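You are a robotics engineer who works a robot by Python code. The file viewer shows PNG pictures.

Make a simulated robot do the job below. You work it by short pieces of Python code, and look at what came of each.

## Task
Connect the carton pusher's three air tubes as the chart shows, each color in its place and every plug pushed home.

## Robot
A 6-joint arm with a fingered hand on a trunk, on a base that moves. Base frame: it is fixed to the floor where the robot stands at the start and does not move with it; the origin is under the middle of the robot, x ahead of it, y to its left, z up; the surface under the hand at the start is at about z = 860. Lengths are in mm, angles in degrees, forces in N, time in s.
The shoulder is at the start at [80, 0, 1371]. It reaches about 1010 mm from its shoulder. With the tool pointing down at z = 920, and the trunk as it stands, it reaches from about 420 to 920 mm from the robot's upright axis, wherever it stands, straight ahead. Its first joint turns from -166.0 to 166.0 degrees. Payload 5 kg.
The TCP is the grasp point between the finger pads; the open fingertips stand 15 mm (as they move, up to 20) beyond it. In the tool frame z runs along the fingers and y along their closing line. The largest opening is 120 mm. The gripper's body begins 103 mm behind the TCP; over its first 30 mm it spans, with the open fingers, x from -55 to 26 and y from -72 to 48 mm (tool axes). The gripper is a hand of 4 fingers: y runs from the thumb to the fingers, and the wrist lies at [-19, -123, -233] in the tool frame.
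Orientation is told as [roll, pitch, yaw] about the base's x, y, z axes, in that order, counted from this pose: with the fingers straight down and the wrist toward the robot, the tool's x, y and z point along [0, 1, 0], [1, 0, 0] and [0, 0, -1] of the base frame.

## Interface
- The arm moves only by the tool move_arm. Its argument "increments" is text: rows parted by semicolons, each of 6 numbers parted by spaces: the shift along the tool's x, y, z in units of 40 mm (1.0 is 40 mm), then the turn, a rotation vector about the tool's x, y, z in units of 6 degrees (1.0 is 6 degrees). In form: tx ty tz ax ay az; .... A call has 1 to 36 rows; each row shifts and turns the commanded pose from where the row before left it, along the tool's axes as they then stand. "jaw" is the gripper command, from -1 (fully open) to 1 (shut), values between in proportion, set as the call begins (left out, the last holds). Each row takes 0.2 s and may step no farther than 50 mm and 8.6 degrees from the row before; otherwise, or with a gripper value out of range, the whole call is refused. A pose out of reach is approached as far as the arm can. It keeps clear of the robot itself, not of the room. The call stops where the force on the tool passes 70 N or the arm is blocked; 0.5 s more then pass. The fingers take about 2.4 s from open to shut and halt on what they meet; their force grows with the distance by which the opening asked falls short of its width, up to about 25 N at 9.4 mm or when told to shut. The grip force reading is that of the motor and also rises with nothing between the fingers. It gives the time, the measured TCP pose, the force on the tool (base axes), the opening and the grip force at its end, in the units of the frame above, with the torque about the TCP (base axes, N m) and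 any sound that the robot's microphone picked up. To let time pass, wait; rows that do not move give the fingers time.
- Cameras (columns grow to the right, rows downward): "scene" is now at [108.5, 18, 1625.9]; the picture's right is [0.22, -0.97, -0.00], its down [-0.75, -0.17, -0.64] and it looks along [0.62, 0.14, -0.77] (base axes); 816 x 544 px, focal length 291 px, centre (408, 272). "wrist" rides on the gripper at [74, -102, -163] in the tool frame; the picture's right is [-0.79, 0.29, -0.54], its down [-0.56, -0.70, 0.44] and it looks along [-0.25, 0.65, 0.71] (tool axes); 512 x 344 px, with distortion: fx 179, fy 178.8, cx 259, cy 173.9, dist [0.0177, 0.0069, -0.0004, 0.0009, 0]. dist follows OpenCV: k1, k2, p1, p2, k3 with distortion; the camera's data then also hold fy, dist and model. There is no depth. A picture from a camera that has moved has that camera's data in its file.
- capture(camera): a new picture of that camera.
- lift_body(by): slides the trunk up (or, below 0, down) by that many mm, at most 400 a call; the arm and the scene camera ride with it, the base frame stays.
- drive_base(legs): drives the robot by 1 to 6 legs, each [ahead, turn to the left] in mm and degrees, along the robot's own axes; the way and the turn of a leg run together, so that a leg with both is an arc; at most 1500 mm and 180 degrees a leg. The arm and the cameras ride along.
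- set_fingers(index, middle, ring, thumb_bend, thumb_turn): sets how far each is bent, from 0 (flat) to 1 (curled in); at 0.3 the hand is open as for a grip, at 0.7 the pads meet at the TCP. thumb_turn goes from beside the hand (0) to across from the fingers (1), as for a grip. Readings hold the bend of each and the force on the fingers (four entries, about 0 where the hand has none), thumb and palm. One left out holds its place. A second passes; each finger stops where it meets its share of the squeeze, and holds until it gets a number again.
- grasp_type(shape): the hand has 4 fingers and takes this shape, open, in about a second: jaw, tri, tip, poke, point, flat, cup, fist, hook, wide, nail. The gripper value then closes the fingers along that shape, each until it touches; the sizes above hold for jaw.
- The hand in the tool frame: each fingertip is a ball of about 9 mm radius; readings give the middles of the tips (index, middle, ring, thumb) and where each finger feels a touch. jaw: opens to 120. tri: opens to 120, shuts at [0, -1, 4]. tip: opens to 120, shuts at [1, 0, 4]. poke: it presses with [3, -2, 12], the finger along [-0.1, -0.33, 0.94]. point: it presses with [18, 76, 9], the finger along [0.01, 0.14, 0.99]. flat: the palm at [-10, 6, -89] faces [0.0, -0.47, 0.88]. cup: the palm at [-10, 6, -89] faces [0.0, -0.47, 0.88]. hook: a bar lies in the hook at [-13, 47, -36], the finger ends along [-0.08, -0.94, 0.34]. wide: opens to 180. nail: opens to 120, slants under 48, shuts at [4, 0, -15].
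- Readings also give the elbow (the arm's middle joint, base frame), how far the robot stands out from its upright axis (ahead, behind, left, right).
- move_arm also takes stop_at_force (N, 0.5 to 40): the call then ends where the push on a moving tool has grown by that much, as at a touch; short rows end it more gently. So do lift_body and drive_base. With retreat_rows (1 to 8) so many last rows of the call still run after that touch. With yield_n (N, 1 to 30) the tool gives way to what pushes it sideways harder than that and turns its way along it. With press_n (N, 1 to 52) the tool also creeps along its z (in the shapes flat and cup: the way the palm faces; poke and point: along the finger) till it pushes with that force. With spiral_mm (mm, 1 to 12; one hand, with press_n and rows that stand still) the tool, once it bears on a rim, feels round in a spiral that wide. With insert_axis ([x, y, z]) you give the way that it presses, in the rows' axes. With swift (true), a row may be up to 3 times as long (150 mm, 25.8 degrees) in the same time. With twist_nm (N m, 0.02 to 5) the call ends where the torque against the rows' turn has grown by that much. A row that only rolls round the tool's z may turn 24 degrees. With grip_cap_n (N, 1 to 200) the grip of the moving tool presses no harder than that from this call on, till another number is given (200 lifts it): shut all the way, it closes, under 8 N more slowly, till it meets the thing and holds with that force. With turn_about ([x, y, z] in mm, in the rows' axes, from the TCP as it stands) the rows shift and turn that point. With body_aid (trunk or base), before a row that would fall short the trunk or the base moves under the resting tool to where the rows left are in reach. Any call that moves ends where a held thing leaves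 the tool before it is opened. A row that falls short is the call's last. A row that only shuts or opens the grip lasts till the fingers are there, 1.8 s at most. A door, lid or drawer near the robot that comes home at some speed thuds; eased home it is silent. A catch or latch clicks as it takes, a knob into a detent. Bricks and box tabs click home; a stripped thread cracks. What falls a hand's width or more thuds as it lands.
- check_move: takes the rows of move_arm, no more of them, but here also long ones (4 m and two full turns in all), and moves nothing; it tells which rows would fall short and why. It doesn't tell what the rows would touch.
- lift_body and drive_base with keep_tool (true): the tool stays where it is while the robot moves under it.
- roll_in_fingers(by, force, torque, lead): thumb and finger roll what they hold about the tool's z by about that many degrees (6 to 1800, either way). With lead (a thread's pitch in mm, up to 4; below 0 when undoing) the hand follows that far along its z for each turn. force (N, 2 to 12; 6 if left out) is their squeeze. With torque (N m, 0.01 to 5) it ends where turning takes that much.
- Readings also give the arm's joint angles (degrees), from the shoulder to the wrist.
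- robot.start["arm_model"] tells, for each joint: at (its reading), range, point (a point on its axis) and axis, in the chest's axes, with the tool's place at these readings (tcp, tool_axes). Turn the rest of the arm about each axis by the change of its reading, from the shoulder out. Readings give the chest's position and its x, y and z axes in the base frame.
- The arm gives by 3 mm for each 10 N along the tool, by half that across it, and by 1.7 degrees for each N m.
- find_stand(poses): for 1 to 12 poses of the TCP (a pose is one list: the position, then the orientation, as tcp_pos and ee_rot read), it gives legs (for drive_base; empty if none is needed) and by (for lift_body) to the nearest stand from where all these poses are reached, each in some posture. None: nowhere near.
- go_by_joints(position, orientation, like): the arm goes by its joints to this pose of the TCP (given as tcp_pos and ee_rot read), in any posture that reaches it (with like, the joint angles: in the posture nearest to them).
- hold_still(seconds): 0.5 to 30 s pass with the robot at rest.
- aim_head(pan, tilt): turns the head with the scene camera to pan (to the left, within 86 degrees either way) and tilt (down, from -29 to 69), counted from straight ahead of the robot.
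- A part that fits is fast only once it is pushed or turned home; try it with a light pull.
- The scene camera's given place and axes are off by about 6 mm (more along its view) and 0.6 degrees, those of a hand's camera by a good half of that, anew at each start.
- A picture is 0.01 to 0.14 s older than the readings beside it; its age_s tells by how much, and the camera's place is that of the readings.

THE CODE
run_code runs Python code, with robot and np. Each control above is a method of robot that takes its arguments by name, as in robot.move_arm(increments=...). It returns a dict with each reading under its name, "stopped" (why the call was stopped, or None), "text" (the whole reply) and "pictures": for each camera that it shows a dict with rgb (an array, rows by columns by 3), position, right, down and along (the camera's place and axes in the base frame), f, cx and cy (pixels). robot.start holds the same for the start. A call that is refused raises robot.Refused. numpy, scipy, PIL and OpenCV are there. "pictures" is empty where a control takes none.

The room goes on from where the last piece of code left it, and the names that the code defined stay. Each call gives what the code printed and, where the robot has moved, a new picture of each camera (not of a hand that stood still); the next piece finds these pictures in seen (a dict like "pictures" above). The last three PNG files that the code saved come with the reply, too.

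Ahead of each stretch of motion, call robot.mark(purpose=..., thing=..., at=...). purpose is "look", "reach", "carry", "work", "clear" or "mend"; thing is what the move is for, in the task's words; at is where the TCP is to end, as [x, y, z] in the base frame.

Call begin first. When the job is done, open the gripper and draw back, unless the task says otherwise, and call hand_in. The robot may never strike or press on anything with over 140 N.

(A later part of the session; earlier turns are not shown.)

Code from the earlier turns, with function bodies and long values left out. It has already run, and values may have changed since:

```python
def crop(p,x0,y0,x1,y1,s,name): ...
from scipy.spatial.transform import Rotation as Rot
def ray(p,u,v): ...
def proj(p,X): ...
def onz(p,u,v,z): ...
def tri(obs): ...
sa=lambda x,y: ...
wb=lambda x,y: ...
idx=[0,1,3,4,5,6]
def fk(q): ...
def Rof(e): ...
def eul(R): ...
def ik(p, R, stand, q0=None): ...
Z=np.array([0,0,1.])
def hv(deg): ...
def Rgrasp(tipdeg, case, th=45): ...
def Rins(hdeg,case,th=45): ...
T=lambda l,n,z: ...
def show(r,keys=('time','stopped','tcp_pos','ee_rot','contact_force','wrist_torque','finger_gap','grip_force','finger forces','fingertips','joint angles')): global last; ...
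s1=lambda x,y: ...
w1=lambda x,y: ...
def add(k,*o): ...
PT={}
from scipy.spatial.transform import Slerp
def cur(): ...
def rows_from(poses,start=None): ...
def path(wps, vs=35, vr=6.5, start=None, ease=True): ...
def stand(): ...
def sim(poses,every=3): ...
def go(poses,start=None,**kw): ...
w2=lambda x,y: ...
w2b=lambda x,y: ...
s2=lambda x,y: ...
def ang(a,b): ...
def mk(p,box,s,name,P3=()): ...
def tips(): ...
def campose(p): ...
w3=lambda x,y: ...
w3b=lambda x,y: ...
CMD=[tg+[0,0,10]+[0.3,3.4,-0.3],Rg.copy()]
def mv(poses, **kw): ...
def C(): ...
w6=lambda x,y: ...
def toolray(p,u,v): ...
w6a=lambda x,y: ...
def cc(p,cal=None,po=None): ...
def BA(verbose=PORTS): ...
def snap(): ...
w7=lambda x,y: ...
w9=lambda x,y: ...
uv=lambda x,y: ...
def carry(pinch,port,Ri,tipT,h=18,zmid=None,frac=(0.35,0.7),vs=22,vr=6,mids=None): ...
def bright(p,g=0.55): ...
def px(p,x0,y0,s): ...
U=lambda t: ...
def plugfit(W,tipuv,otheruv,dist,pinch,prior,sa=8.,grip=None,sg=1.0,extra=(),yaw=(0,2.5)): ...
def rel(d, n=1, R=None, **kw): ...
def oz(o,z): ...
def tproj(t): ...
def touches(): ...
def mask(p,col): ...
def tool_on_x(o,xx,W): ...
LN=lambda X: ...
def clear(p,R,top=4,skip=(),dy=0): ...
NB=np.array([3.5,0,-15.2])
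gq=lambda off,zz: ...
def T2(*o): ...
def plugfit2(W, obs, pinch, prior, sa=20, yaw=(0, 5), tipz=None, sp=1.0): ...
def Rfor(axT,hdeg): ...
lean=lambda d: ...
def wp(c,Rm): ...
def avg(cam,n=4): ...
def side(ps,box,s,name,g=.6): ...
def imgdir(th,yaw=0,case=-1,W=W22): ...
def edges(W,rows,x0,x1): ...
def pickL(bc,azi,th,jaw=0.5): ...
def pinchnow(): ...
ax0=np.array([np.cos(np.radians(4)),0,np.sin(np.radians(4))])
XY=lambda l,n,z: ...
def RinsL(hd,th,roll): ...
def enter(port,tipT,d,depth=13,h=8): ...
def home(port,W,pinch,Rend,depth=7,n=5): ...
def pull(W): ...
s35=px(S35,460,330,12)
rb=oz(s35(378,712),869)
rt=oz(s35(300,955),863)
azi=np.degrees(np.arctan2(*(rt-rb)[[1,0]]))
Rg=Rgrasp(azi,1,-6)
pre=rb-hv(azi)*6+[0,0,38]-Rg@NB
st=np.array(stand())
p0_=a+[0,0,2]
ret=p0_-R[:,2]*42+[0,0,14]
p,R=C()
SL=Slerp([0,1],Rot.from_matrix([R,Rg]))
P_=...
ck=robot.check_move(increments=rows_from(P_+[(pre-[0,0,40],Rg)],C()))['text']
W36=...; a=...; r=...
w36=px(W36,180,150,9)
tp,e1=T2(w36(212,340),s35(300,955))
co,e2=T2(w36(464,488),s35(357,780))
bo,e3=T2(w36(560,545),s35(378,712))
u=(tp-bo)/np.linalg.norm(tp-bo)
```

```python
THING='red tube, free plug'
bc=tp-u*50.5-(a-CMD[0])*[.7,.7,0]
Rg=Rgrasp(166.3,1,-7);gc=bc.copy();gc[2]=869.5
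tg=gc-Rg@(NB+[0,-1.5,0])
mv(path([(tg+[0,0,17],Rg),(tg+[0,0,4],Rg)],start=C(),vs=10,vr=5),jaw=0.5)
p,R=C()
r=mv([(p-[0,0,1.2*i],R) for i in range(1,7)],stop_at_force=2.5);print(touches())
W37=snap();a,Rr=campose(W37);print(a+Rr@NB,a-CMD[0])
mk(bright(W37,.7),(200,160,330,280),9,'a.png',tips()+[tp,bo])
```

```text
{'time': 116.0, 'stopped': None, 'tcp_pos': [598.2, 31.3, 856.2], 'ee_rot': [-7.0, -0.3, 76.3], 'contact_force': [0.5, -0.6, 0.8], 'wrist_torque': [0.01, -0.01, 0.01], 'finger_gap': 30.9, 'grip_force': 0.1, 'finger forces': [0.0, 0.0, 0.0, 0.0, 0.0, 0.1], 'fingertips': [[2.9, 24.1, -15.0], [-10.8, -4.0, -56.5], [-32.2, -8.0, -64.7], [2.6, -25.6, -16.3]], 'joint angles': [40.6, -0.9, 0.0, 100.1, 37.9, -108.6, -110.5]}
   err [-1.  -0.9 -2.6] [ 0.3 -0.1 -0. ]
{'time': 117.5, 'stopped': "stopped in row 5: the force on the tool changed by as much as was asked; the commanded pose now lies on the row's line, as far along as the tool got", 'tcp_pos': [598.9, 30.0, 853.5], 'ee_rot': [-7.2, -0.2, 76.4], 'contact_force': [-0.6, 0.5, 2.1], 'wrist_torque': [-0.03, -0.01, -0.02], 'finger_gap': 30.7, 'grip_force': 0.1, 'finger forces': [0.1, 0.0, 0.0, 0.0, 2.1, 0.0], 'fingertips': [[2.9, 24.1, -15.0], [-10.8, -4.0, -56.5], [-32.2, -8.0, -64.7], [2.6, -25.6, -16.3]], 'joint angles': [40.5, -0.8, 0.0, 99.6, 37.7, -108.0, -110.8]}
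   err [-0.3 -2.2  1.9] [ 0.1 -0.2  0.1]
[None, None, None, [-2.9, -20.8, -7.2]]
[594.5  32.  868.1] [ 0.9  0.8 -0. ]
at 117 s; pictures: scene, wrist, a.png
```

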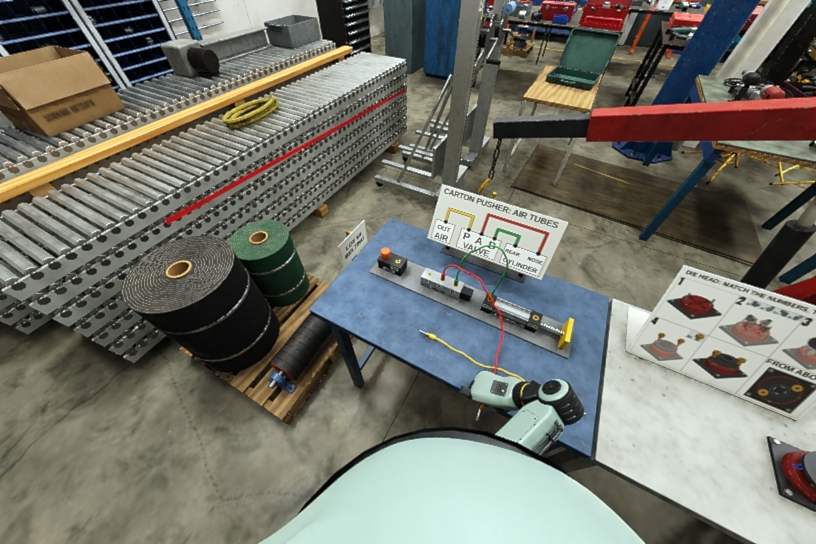

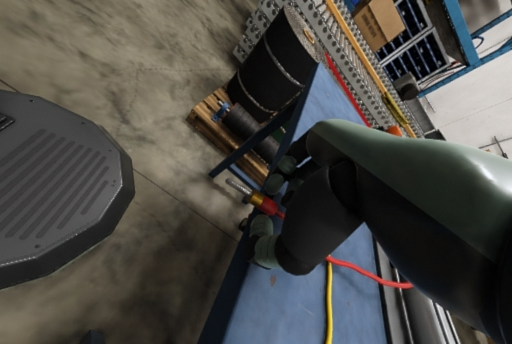

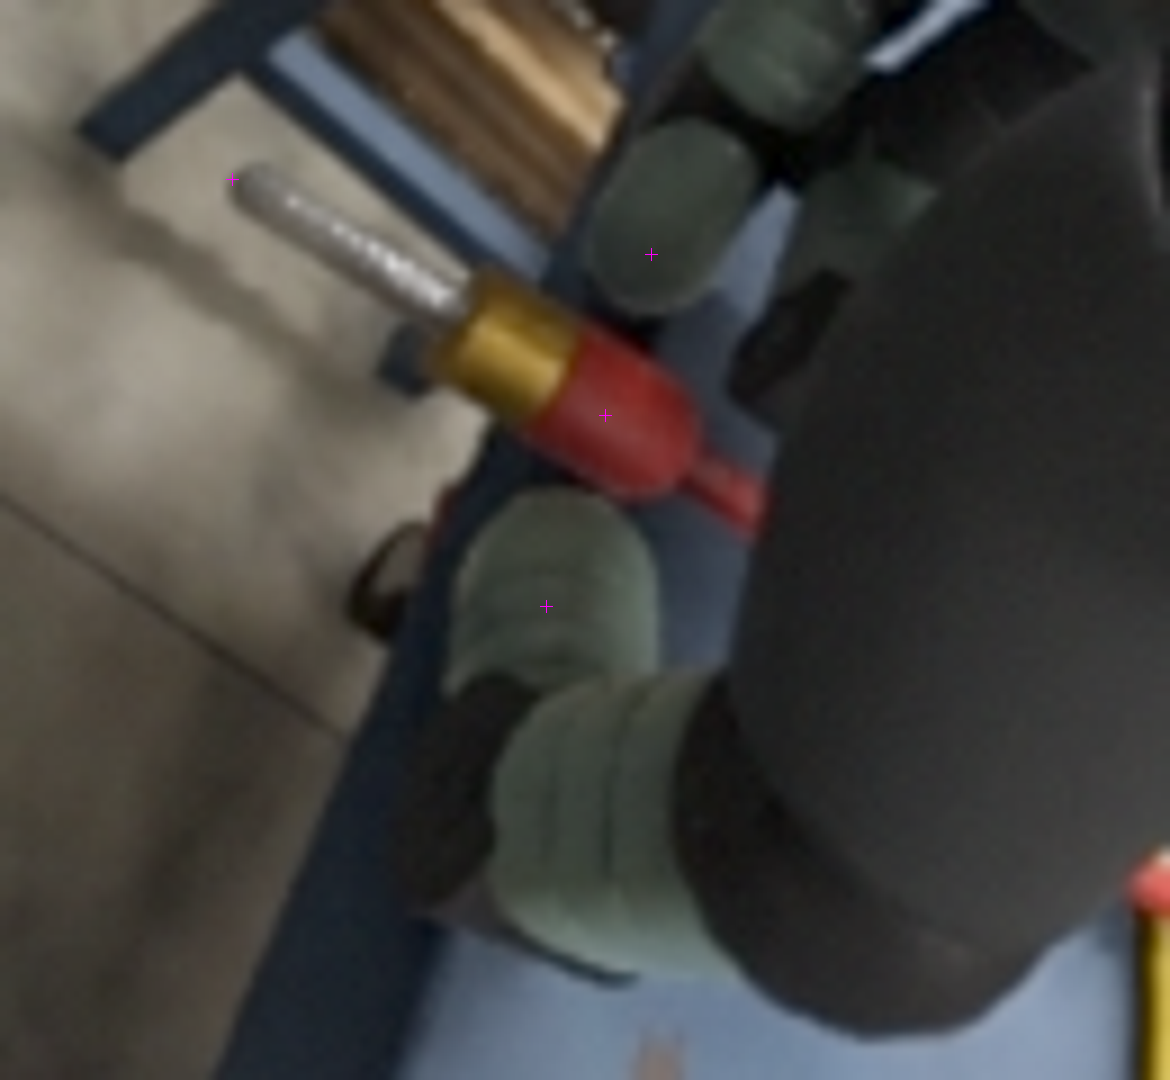

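```python
p,R=C()
r=mv([(p,R)]*6,jaw=1.0,grip_cap_n=6,press_n=2,insert_axis=list(R.T@-Z));print(touches())
robot.mark(purpose='carry',thing='red tube, free plug to port NOSE',at=[886,-115,985])
r=mv([(p+[0,0,h],R) for h in (1,2,4,7,10)],jaw=1.0,grip_cap_n=200);print(touches())
W38=snap();a,Rr=campose(W38);print(a+Rr@NB,a-CMD[0])
S38=avg('scene',2)
mk(bright(W38,.7),(200,160,330,280),9,'a.png',tips())
mk(S38,(460,380,510,430),18,'b.png')
```

```text
{'time': 120.8, 'stopped': None, 'tcp_pos': [598.9, 32.3, 851.4], 'ee_rot': [-7.1, -0.3, 76.4], 'contact_force': [-0.7, -0.5, 1.0], 'wrist_torque': [0.01, 0.01, 0.02], 'finger_gap': 9.2, 'grip_force': 5.7, 'finger forces': [5.1, 0.0, 0.0, 0.0, 5.4, 0.0], 'fingertips': [[4.9, 12.0, -14.7], [-11.0, -2.7, -69.3], [-33.9, -4.3, -78.5], [3.0, -16.8, -16.5]], 'joint angles': [40.5, -1.0, 0.0, 99.5, 37.8, -107.8, -110.9]}
   err [ 0.   2.3 -2.1] [0.1 0.1 0. ]
[[5.1, 5.5, -15.2], None, None, [2.7, -8.7, -16.9]]
{'time': 122.2, 'stopped': None, 'tcp_pos': [597.8, 30.8, 860.3], 'ee_rot': [-7.1, -0.3, 76.4], 'contact_force': [-0.7, -0.6, 0.0], 'wrist_torque': [0.0, 0.0, 0.04], 'finger_gap': 7.6, 'grip_force': 25.1, 'finger forces': [22.5, 0.0, 0.1, 0.1, 22.5, 0.0], 'fingertips': [[7.1, 11.2, -15.0], [-11.0, -2.7, -69.3], [-32.4, -6.1, -77.5], [1.9, -15.9, -17.8]], 'joint angles': [40.6, -0.8, 0.0, 100.8, 38.1, -109.0, -110.1]}
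   err [-1.1  0.8 -3.2] [0.1 0.1 0. ]
[[6.2, 6.2, -14.5], None, None, [3.7, -9.0, -17.4]]
[593.7  32.  875.1] [ 0.1  0.8 -3. ]
at 122 s; pictures: scene, wrist, a.png, b.png
```

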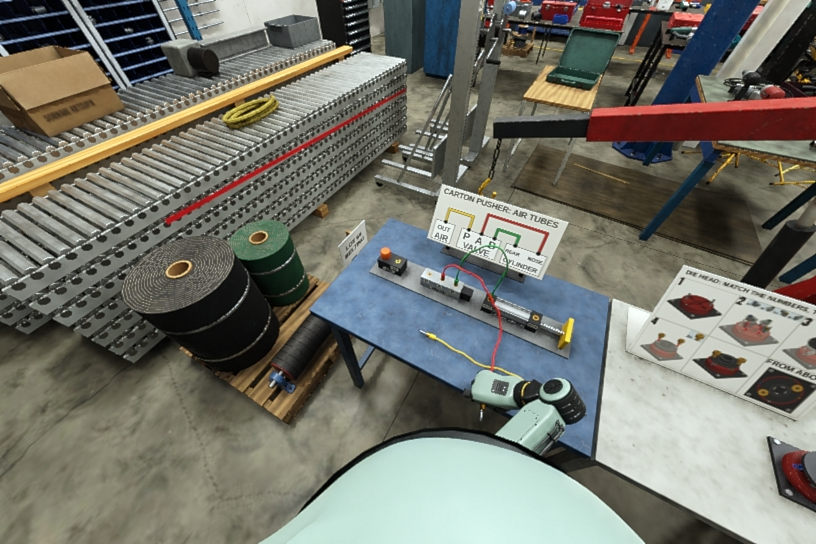

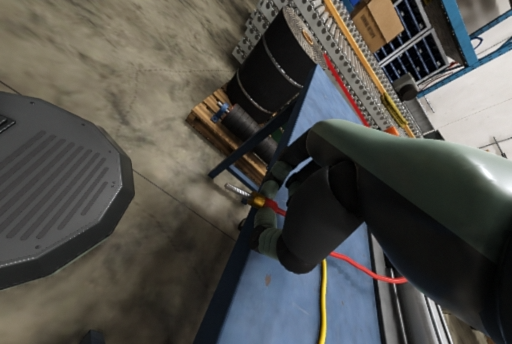

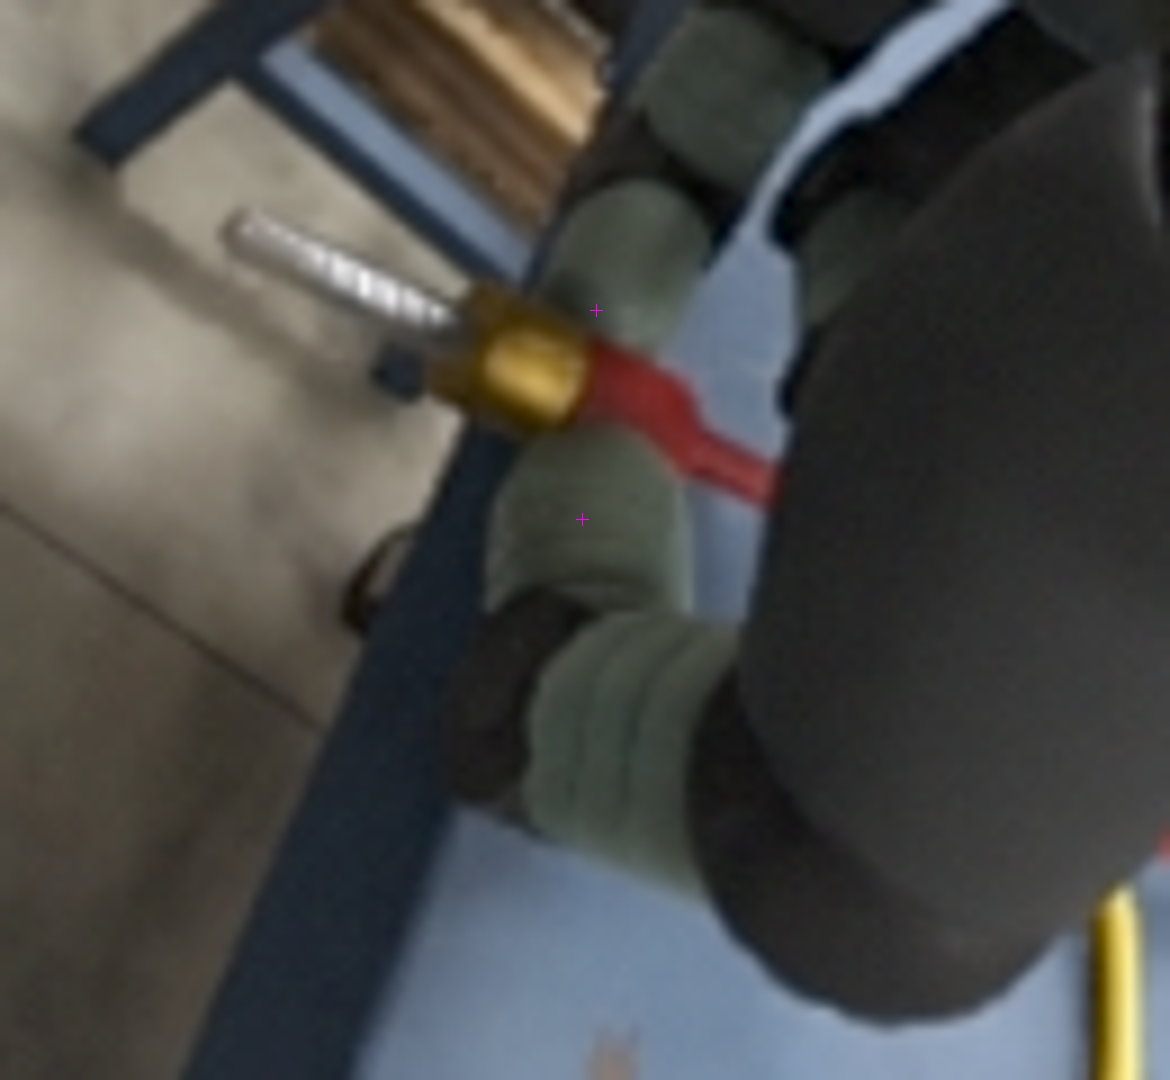

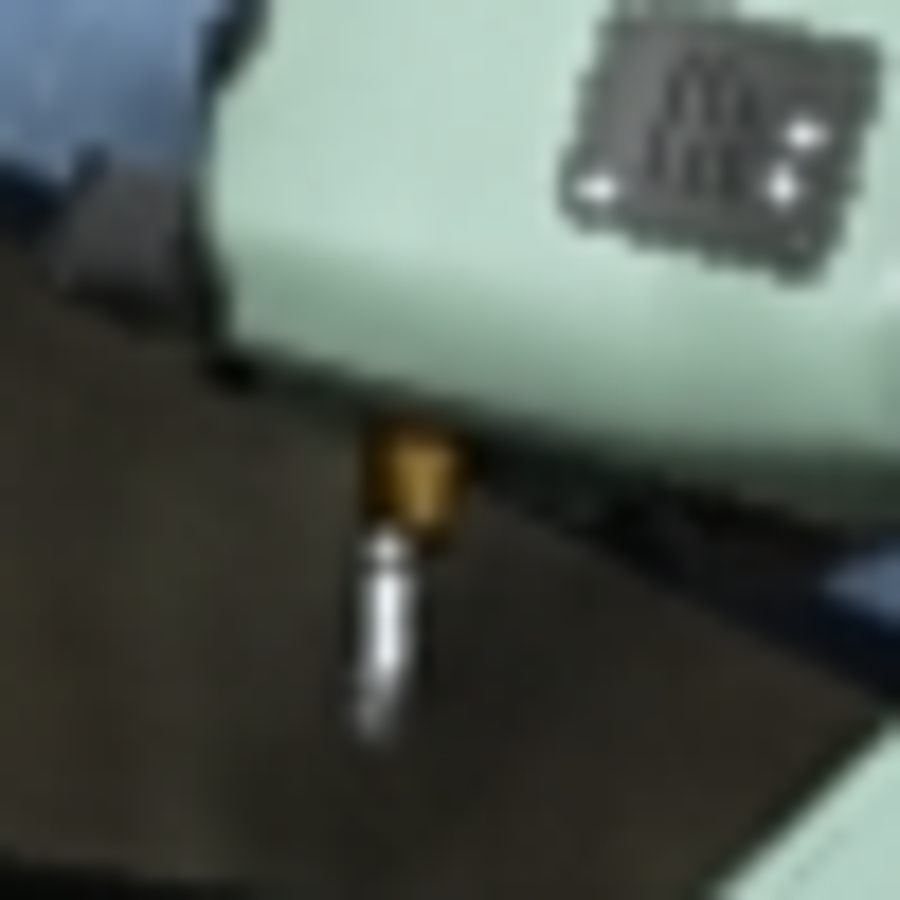

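```python
w38=px(W38,200,160,9);s38=px(S38,460,380,18)
pinch,sh=pinchnow();print(pinch,sh)
obs=[(w38(226,228),0,.4),(w38(462,335),30,.6),(w38(560,378),41.5,.7),(s38(374,742),0,.3),(s38(412,480),35.5,.4)]
tipT,axT=plugfit2(W38,obs,pinch,ax0,60,yaw=(0,30))
a,Rr=campose(W38);CMD[0]=a+[0,0,1]
tipN=np.array([tipT[0]+1,-3,-15.5])
Ri=RinsL(-28,6,0);pe=PT['NOSE']+[0,0,18+110]-Ri@tipN
p,R=C();c0=p+R@pinch;c1=pe+Ri@pinch
SL=Slerp([0,1],Rot.from_matrix([R,Ri]))
W_=[wp(c0+[2,-1,28],SL(.06).as_matrix()),wp(c0+[35,-25,105],SL(.3).as_matrix()),wp([760,-70,1075],SL(.72).as_matrix()),(pe,Ri)]
P_=path(W_,start=C(),vs=28,vr=6)
print(min(clear(p,R,dy=-8)[0] for p,R in P_[2:]),len(P_));print(np.array([LN(p+R@tipT) for p,R in P_[::2]]));sim(P_,3)
print(robot.check_move(increments=rows_from(P_,C()))['text'])
```

```text
[  4.5  -2.4 -15.8] 7.774600528386675
tip [ 52.32  -9.27 -17.3 ] sd [0.3  0.61 1.08] axis [ 0.99 -0.17 -0.01] theta -0.7 yaw -9.6 grip at 48.3 cost 3.8 | base tip [544.21  34.43 871.04] axis [-0.99  0.07 -0.11]
(66.4, 'idx prox', 'loopG') 18
[[-276.2 -354.3  883.5]
 [-279.3 -340.5  924.2]
 [-288.  -310.7  957.9]
 [-297.5 -273.4  984.8]
 [-308.2 -226.6 1008.4]
 [-317.9 -174.6 1026.4]
 [-324.6 -121.3 1037.2]
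 [-328.3  -64.1 1044.9]
 [-329.8  -12.5 1048.2]]
0 [600.   30.4 874.8] [  41.    -1.7  104.3   38.9 -109.5 -109.6] 0.0 elb [ 298.1  141.4 1071.2] wr [ 552.5  -84.2 1108. ]
3 [624.7  13.2 948.2] [  44.1   -4.3  118.    44.2 -106.4 -110.8] 0.0 elb [ 283.6  153.6 1070.4] wr [ 515.8  -76.3 1171.5]
6 [ 668.8  -15.9 1003.8] [  45.8   -3.2  122.3   48.6  -98.7 -114.2] 0.0 elb [ 288.9  147.7 1070.6] wr [ 506.8  -80.8 1202.1]
9 [ 728.2  -50.9 1048.8] [  45.2    0.1  120.2   52.   -87.6 -119.4] 0.0 elb [ 305.8  130.7 1072.3] wr [ 523.9  -93.4 1210.8]
12 [ 793.5  -82.2 1077.8] [  42.8    3.4  113.3   56.2  -72.7 -128.7] 0.0 elb [ 323.8  115.9 1075.2] wr [ 557.  -104.5 1193.5]
15 [ 866.1 -108.4 1095.6] [  38.9    8.1  101.2   64.8  -56.3 -143.8] 0.0 elb [ 352.2   98.1 1081.8] wr [ 609.5 -113.9 1158.1]
17 [ 892.  -116.3 1098.6] [  37.4   10.4   95.6   69.9  -51.1 -151.3] 0.0 elb [ 365.7   90.6 1085.8] wr [ 631.5 -117.1 1142.3]
every row is in reach
fingertips at the last pose, as now bent (base frame): [[884.0, -98.0, 1092.0], [832.0, -86.0, 1116.0], [825.0, -86.0, 1139.0], [869.0, -121.0, 1097.0]]
at 122 s; pictures: scene, wrist
```

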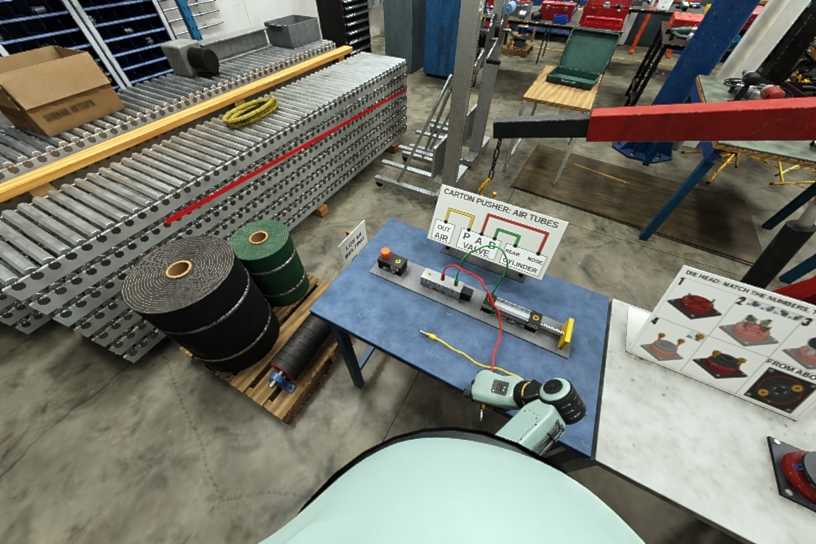

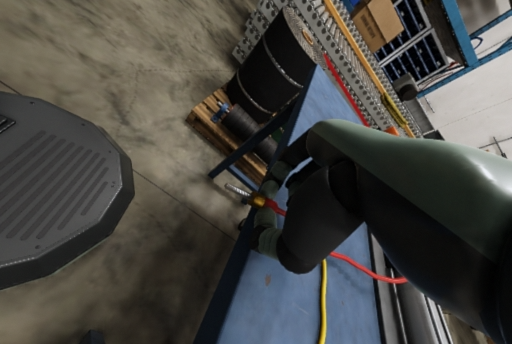

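```python
r=mv(P_)
W39=avg('wrist',2);a,Rr=campose(W39);print(a-CMD[0],touches(),pinchnow())
mk(bright(W39),(195,150,305,240),12,'a.png',[a+Rr@tipT])
S39=avg('scene',2)
mk(S39,(400,190,600,380),6,'b.png',[a+Rr@tipT])
```

```text
{'time': 126.1, 'stopped': None, 'tcp_pos': [892.8, -116.9, 1099.6], 'ee_rot': [-83.6, 0.2, 62.0], 'contact_force': [0.3, 0.0, 0.0], 'wrist_torque': [-0.02, -0.02, 0.01], 'finger_gap': 7.7, 'grip_force': 24.7, 'finger forces': [22.3, 0.1, 0.1, 0.0, 22.4, 0.0], 'fingertips': [[7.1, 11.2, -15.0], [-11.0, -2.7, -69.3], [-32.4, -5.1, -76.8], [4.2, -15.7, -16.7]], 'joint angles': [37.4, 10.5, 0.0, 95.7, 69.3, -51.4, -150.6]}
   err [ 0.8 -0.6  1. ] [ 0.   0.4 -0. ]
[-0.1 -1.7  2.3] [[6.9, 5.0, -14.7], None, None, [5.4, -8.7, -17.7]] (array([  5.7,  -2.2, -15.2]), np.float64(2.979248515128379))
at 126 s; pictures: scene, wrist, a.png, b.png
```

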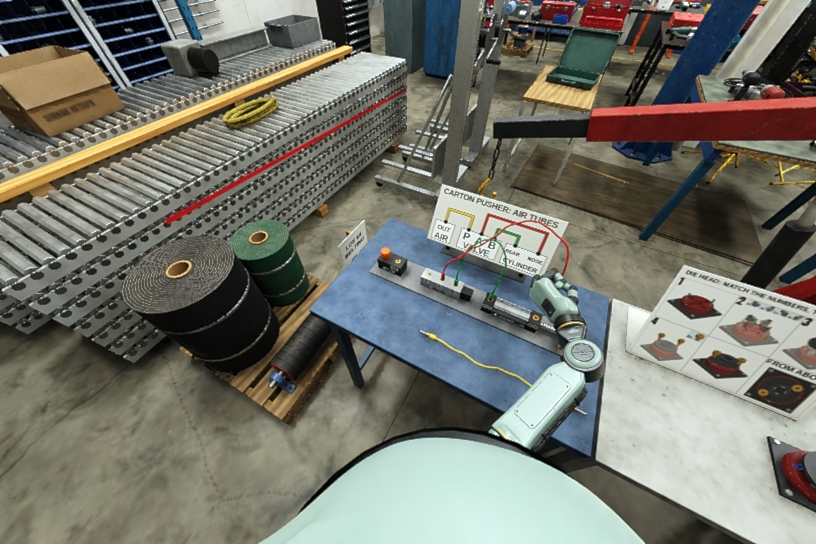

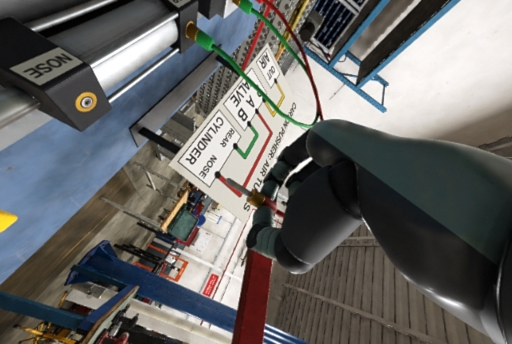

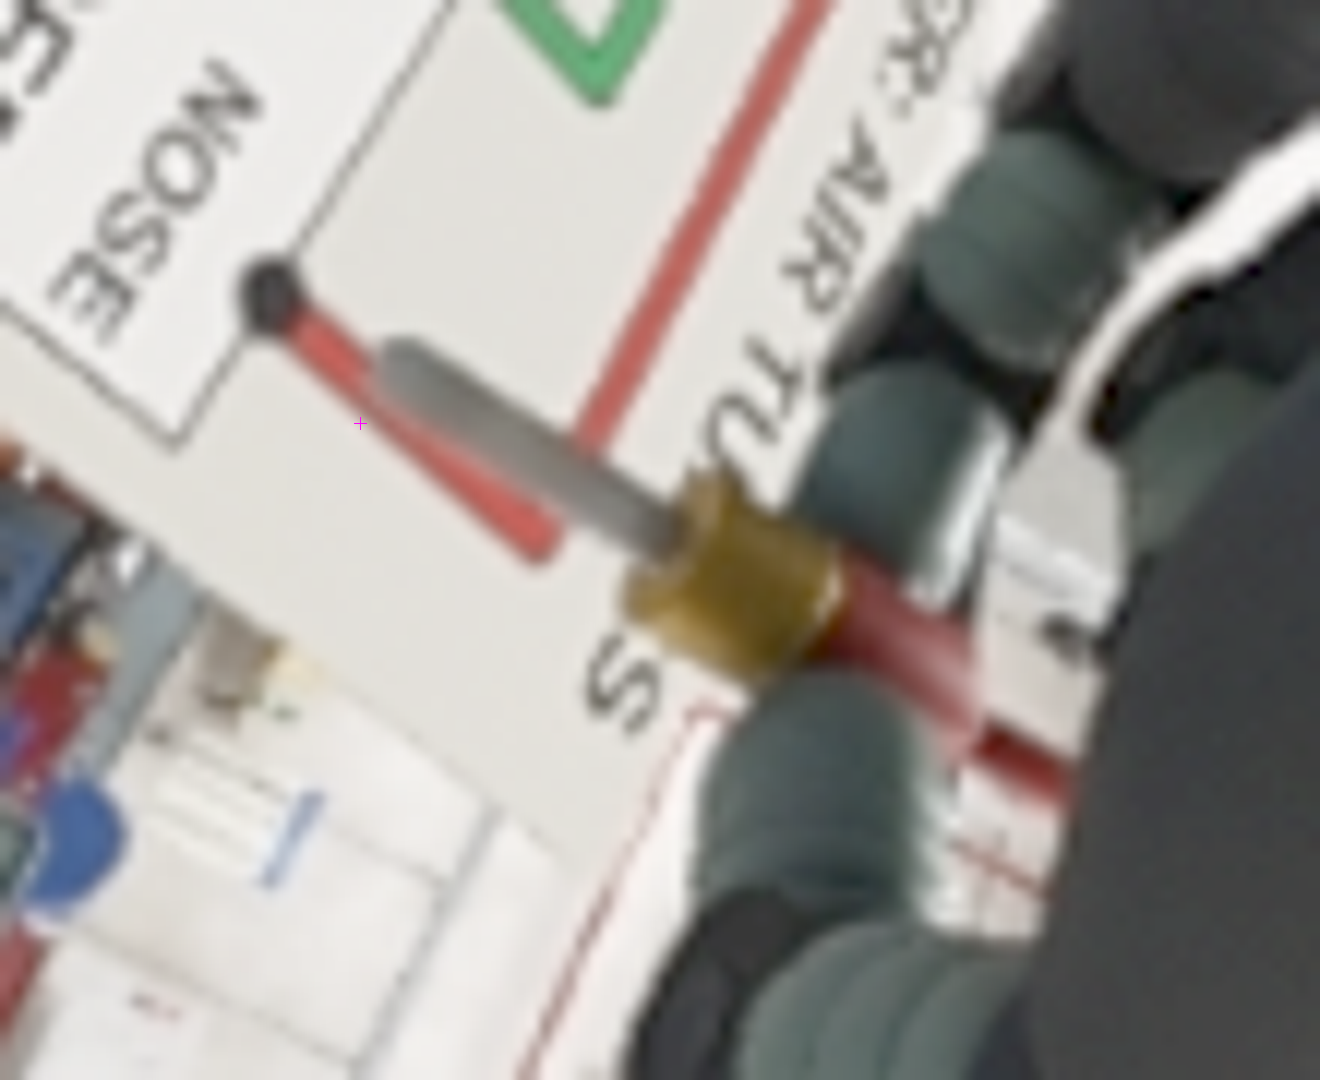

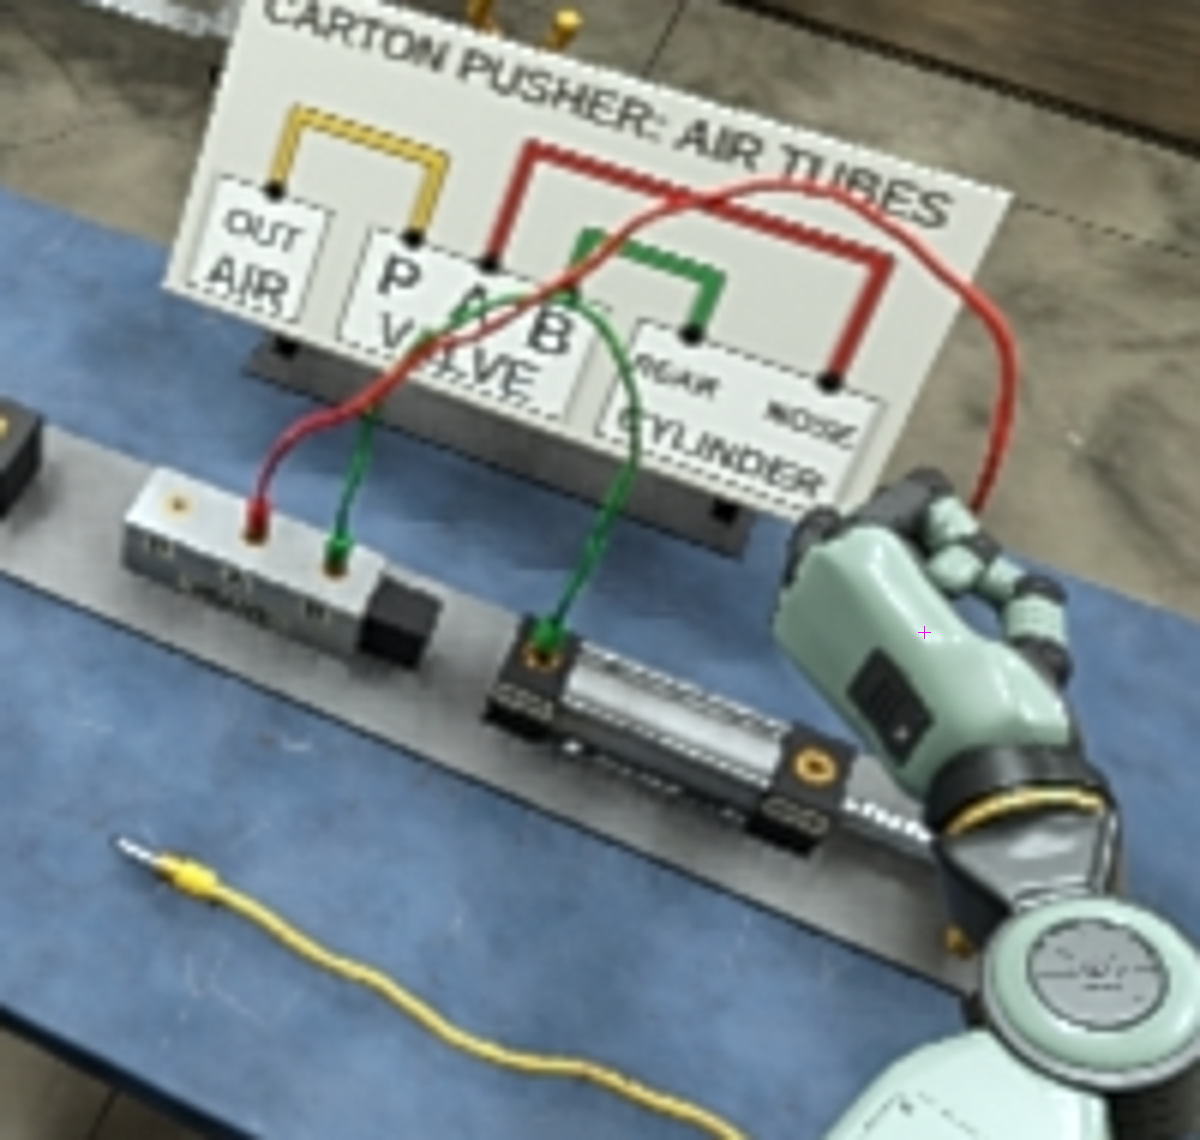

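```python
def ringc(p,X,rad=9):
    # centre of the dark hole inside the brass ring near the model point
    u=proj(cc(p),X);x0,y0=int(u[0])-rad,int(u[1])-rad
    return u,x0,y0
mk(W39,(66,82,106,122),20,'a.png',[PT['NOSE']])
r=robot.lift_body(by=-110);show(r);CMD[0]=CMD[0]-[0,0,110]
W40=avg('wrist',2);a,Rr=campose(W40);print(a-CMD[0],touches(),pinchnow(),a+Rr@tipT-PT['NOSE'])
mk(bright(W40),(195,150,305,240),12,'b.png',[PT['NOSE']])
```

```text
{'time': 128.0, 'stopped': None, 'tcp_pos': [890.9, -117.9, 988.9], 'ee_rot': [-83.9, -0.1, 62.0], 'contact_force': [0.0, -0.7, 0.1], 'wrist_torque': [0.01, 0.01, -0.02], 'finger_gap': 7.7, 'grip_force': 24.8, 'finger forces': [22.2, 0.0, 0.0, 0.0, 22.3, 0.0], 'fingertips': [[7.1, 11.2, -15.0], [-11.0, -2.7, -69.3], [-32.4, -5.1, -76.8], [4.8, -16.1, -16.9]], 'joint angles': [37.5, 10.4, 0.0, 95.7, 70.0, -51.3, -151.2]}
[ 1.4 -1.5  2. ] [[6.4, 5.5, -15.3], None, None, [5.8, -8.8, -17.1]] (array([  5.9,  -2.5, -15.3]), np.float64(1.6785168497270995)) [-3.1 -6.1 21.2]
at 128 s; pictures: scene, wrist, a.png, b.png
```

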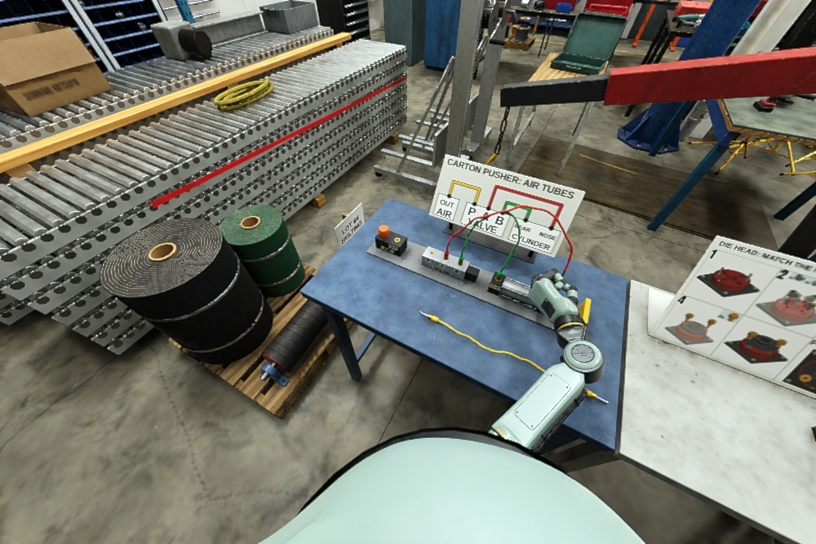

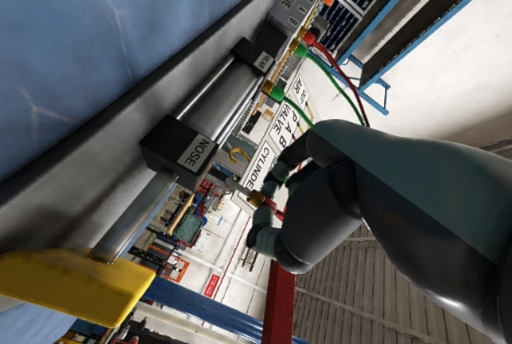

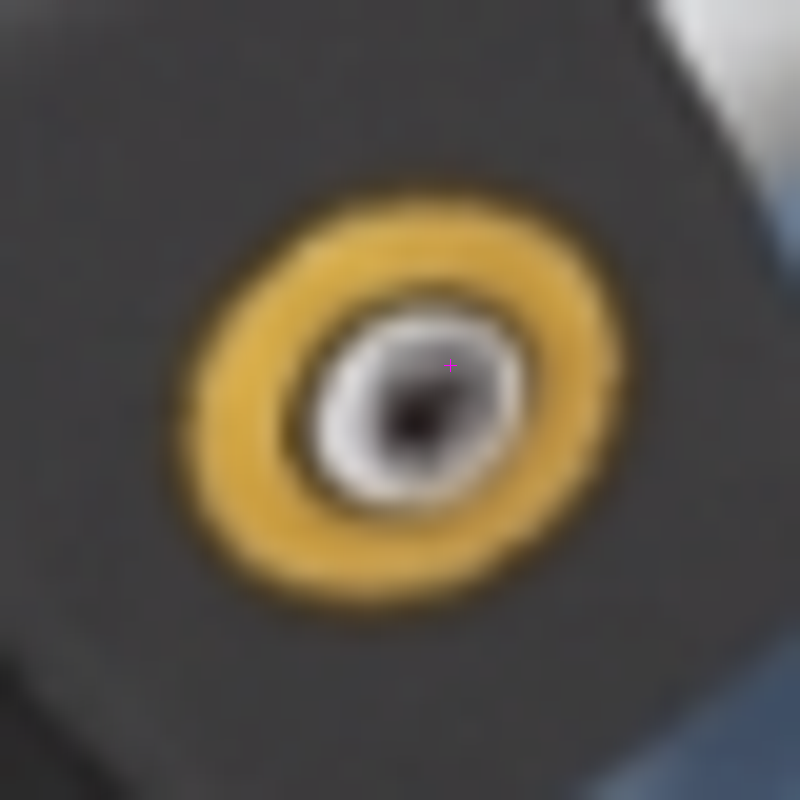

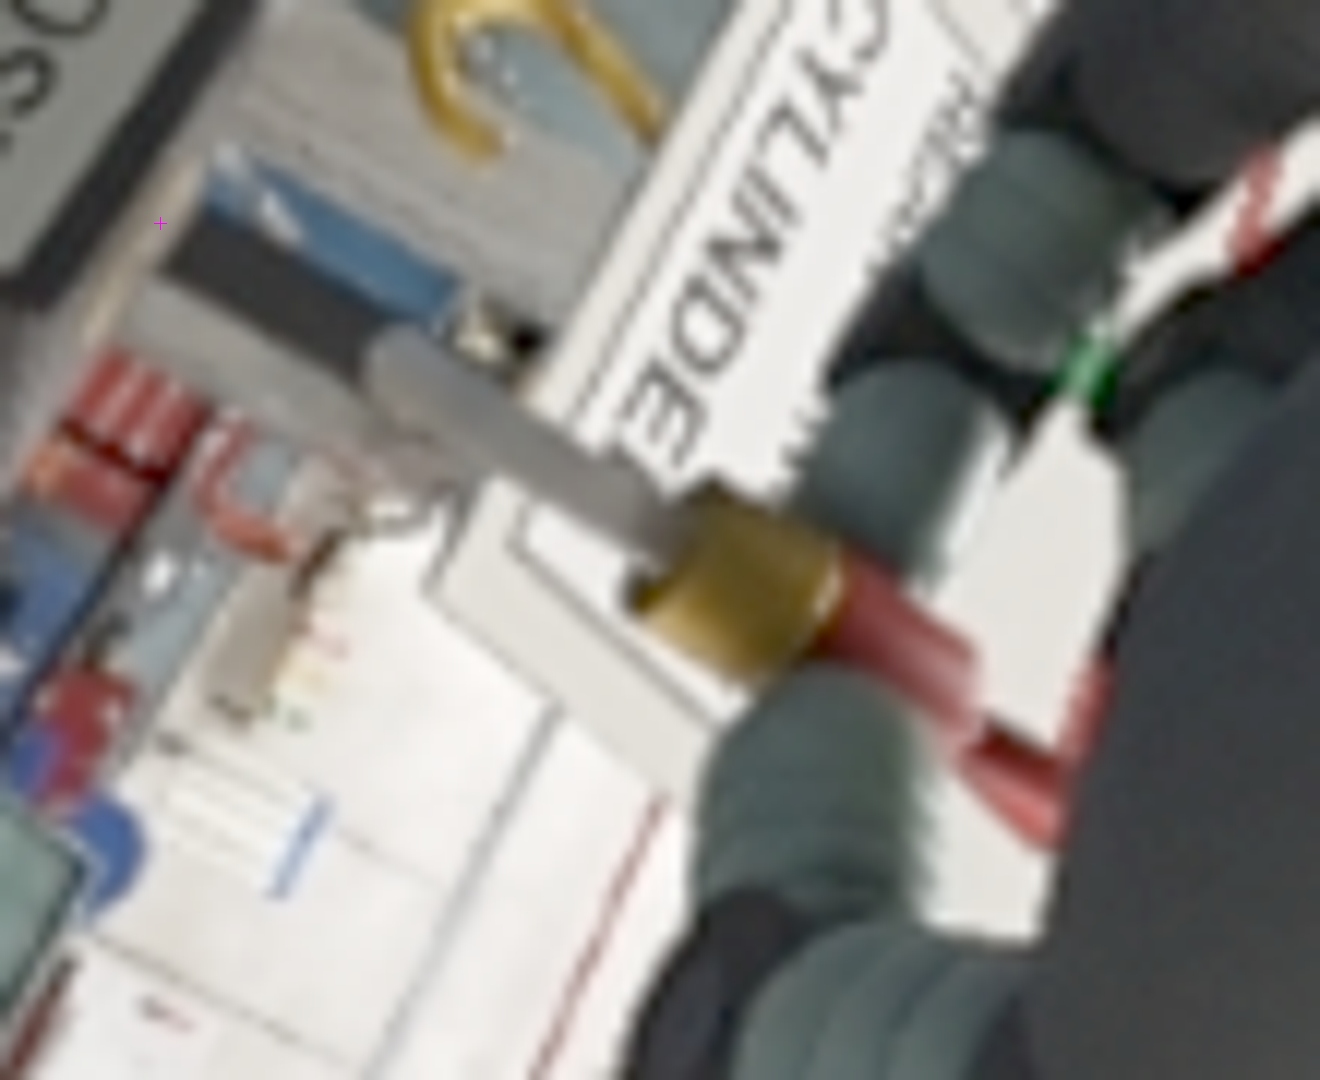

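```python
wa=px(W40,195,150,12)
add('NOSE',px(W39,66,82,20)(404,401),px(S39,400,190,6)(815,766))
add('P',px(S39,400,190,6)(178,504))
BA()
pinch,sh=pinchnow();print(pinch,sh,(proj(cc(W40),PT['NOSE'])+.5-[195,150])*12)
obs=[(wa(374,350),0,.4),(wa(675,540),30,.5),(wa(792,612),41.5,.6)]
for yw in (-6,-3,0): t_,u_=plugfit2(W40,obs,pinch,ax0,60,yaw=(yw,.5))
tipT,axT=plugfit2(W40,obs,pinch,np.array([1,0,-.01]),4,yaw=(-sh-1,2.5))
a,Rr=campose(W40);print(a+Rr@tipT-PT['NOSE'])
```

```text
cal {'s': array([-2.52, -0.16, 17.18,  0.03, -0.11, -0.15]), 'w': array([-2.47,  1.89,  3.47,  0.03, -0.15,  0.08])} sd [2.99 3.07 1.78 0.17 0.18 0.12 0.48 0.56 0.82 0.1  0.09 0.07] cost 35.5 fix [array([-0.42,  1.06]), array([-0.4 ,  1.75]), array([-0.24,  1.11]), array([-0.31,  0.64])]
OUT [1012.4  375.   918.4] sd [0.9 0.5 0.5] res [0.2 0.3 0.2 0.1 0.1 0.  0.1]
P [977.  250.1 918.4] sd [0.8 0.3 0.4] res [0.3 0.1 0.2 0.  0.2 0.1 0.  0.1 0.1 0. ]
A [963.  202.  918.5] sd [0.8 0.3 0.4] res [0.1 0.2 0.1 0.1 0.2 0.  0.1 0.1 0.1]
B [949.2 153.8 918.5] sd [0.8 0.4 0.4] res [0.1 0.  0.2 0.1 0.2 0.1 0.2]
REAR [914.4  33.8 918.3] sd [0.9 0.4 0.5] res [0.2 0.2 0.2 0.  0.2 0.1]
NOSE [ 873.3 -110.2  918.4] sd [1.  0.5 0.5] res [0.2 0.3 0.2 0.1 0.1 0. ]
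[  5.9  -2.5 -15.3] 1.6785168497270995 [140.1 237.8]
tip [ 54.93  -6.18 -23.09] sd [0.36 0.86 1.44] axis [ 0.99 -0.1  -0.13] theta -7.2 yaw -5.9 grip at 49.7 cost 4.04 | base tip [ 865.07 -109.71  938.4 ] axis [-0.25  0.02 -0.97]
tip [ 54.57  -3.53 -19.42] sd [0.36 0.82 1.4 ] axis [ 1.   -0.05 -0.06] theta -3.3 yaw -2.9 grip at 48.8 cost 2.85 | base tip [ 869.57 -109.1   938.37] axis [-0.17  0.03 -0.99]
tip [ 54.14  -0.95 -15.78] sd [0.37 0.8  1.37] axis [1.   0.   0.01] theta 0.8 yaw 0.0 grip at 48.2 cost 2.46 | base tip [ 874.02 -108.55  938.41] axis [-0.08  0.05 -1.  ]
tip [ 54.33  -2.05 -17.32] sd [0.42 1.54 2.23] axis [ 1.   -0.02 -0.02] theta -1.0 yaw -1.3 grip at 48.4 cost 2.79 | base tip [ 872.14 -108.79  938.38] axis [-0.12  0.04 -0.99]
[-1.2  1.4 20. ]
at 128 s; pictures: none, as the robot has not moved
```

```python
off=a-CMD[0]
Ri=RinsL(-28,3,0.5)
pe=PT['NOSE']+[0,0,8]-Ri@tipT-off
robot.mark(purpose='work',thing='red plug into port NOSE',at=list(pe-[0,0,38]))
r=mv(path([(pe,Ri)],start=C(),vs=7,vr=2.5))
W41=snap();a,Rr=campose(W41);e=a+Rr@tipT-PT['NOSE'];print(e,pinchnow())
mk(bright(W41),(195,150,305,240),12,'a.png',[a+Rr@tipT,PT['NOSE'],PT['NOSE']+[0,0,e[2]]])
W42=enter(PT['NOSE'],tipT,-e*[.7,.7,0],h=e[2]);a,Rr=campose(W42)
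print(touches(),a+Rr@pinch-PT['NOSE'],W42['position'])
mk(bright(W42),(195,150,305,240),12,'b.png',[a+Rr@tipT,PT['NOSE']])
```

```text
{'time': 129.2, 'stopped': None, 'tcp_pos': [889.7, -117.2, 977.4], 'ee_rot': [-86.6, -0.4, 62.1], 'contact_force': [-0.6, 0.7, 0.0], 'wrist_torque': [-0.04, 0.0, 0.0], 'finger_gap': 7.7, 'grip_force': 25.1, 'finger forces': [22.2, 0.0, 0.0, 0.0, 22.3, 0.0], 'fingertips': [[7.1, 11.2, -15.0], [-11.0, -2.7, -69.3], [-32.4, -5.1, -76.8], [4.8, -16.1, -16.9]], 'joint angles': [37.7, 9.5, 0.0, 92.8, 75.7, -49.4, -158.9]}
   err [-0.8 -0.5 -0.4] [0.1 0.4 0.1]
[-0.9  2.4  6.5] (array([  5.9,  -2.5, -15.3]), np.float64(1.6785168497270995))
{'time': 132.3, 'stopped': "stopped in row 12: the force on the tool changed by as much as was asked; the commanded pose now lies on the row's line, as far along as the tool got", 'tcp_pos': [890.6, -119.1, 962.4], 'ee_rot': [-86.6, -0.4, 62.1], 'contact_force': [-0.8, -0.4, 1.8], 'wrist_torque': [-0.01, 0.05, 0.02], 'finger_gap': 7.3, 'grip_force': 25.1, 'finger forces': [23.2, 0.1, 0.1, 0.1, 23.6, 0.0], 'fingertips': [[6.4, 11.4, -15.0], [-11.0, -2.7, -69.3], [-32.4, -5.1, -76.8], [4.8, -16.1, -16.9]], 'joint angles': [37.9, 9.5, 0.0, 90.3, 77.8, -49.1, -162.2]}
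   err [-0.5 -0.7  3.6] [0.1 0.4 0.1]
tip-port [-3.2 -1.  -7.4]
[[6.4, 4.4, -14.8], None, None, [4.9, -9.6, -16.5]] [ 0.8 -3.9 40.8] [ 693.5 -130.   899. ]
at 132 s; pictures: scene, wrist, a.png, b.png
```

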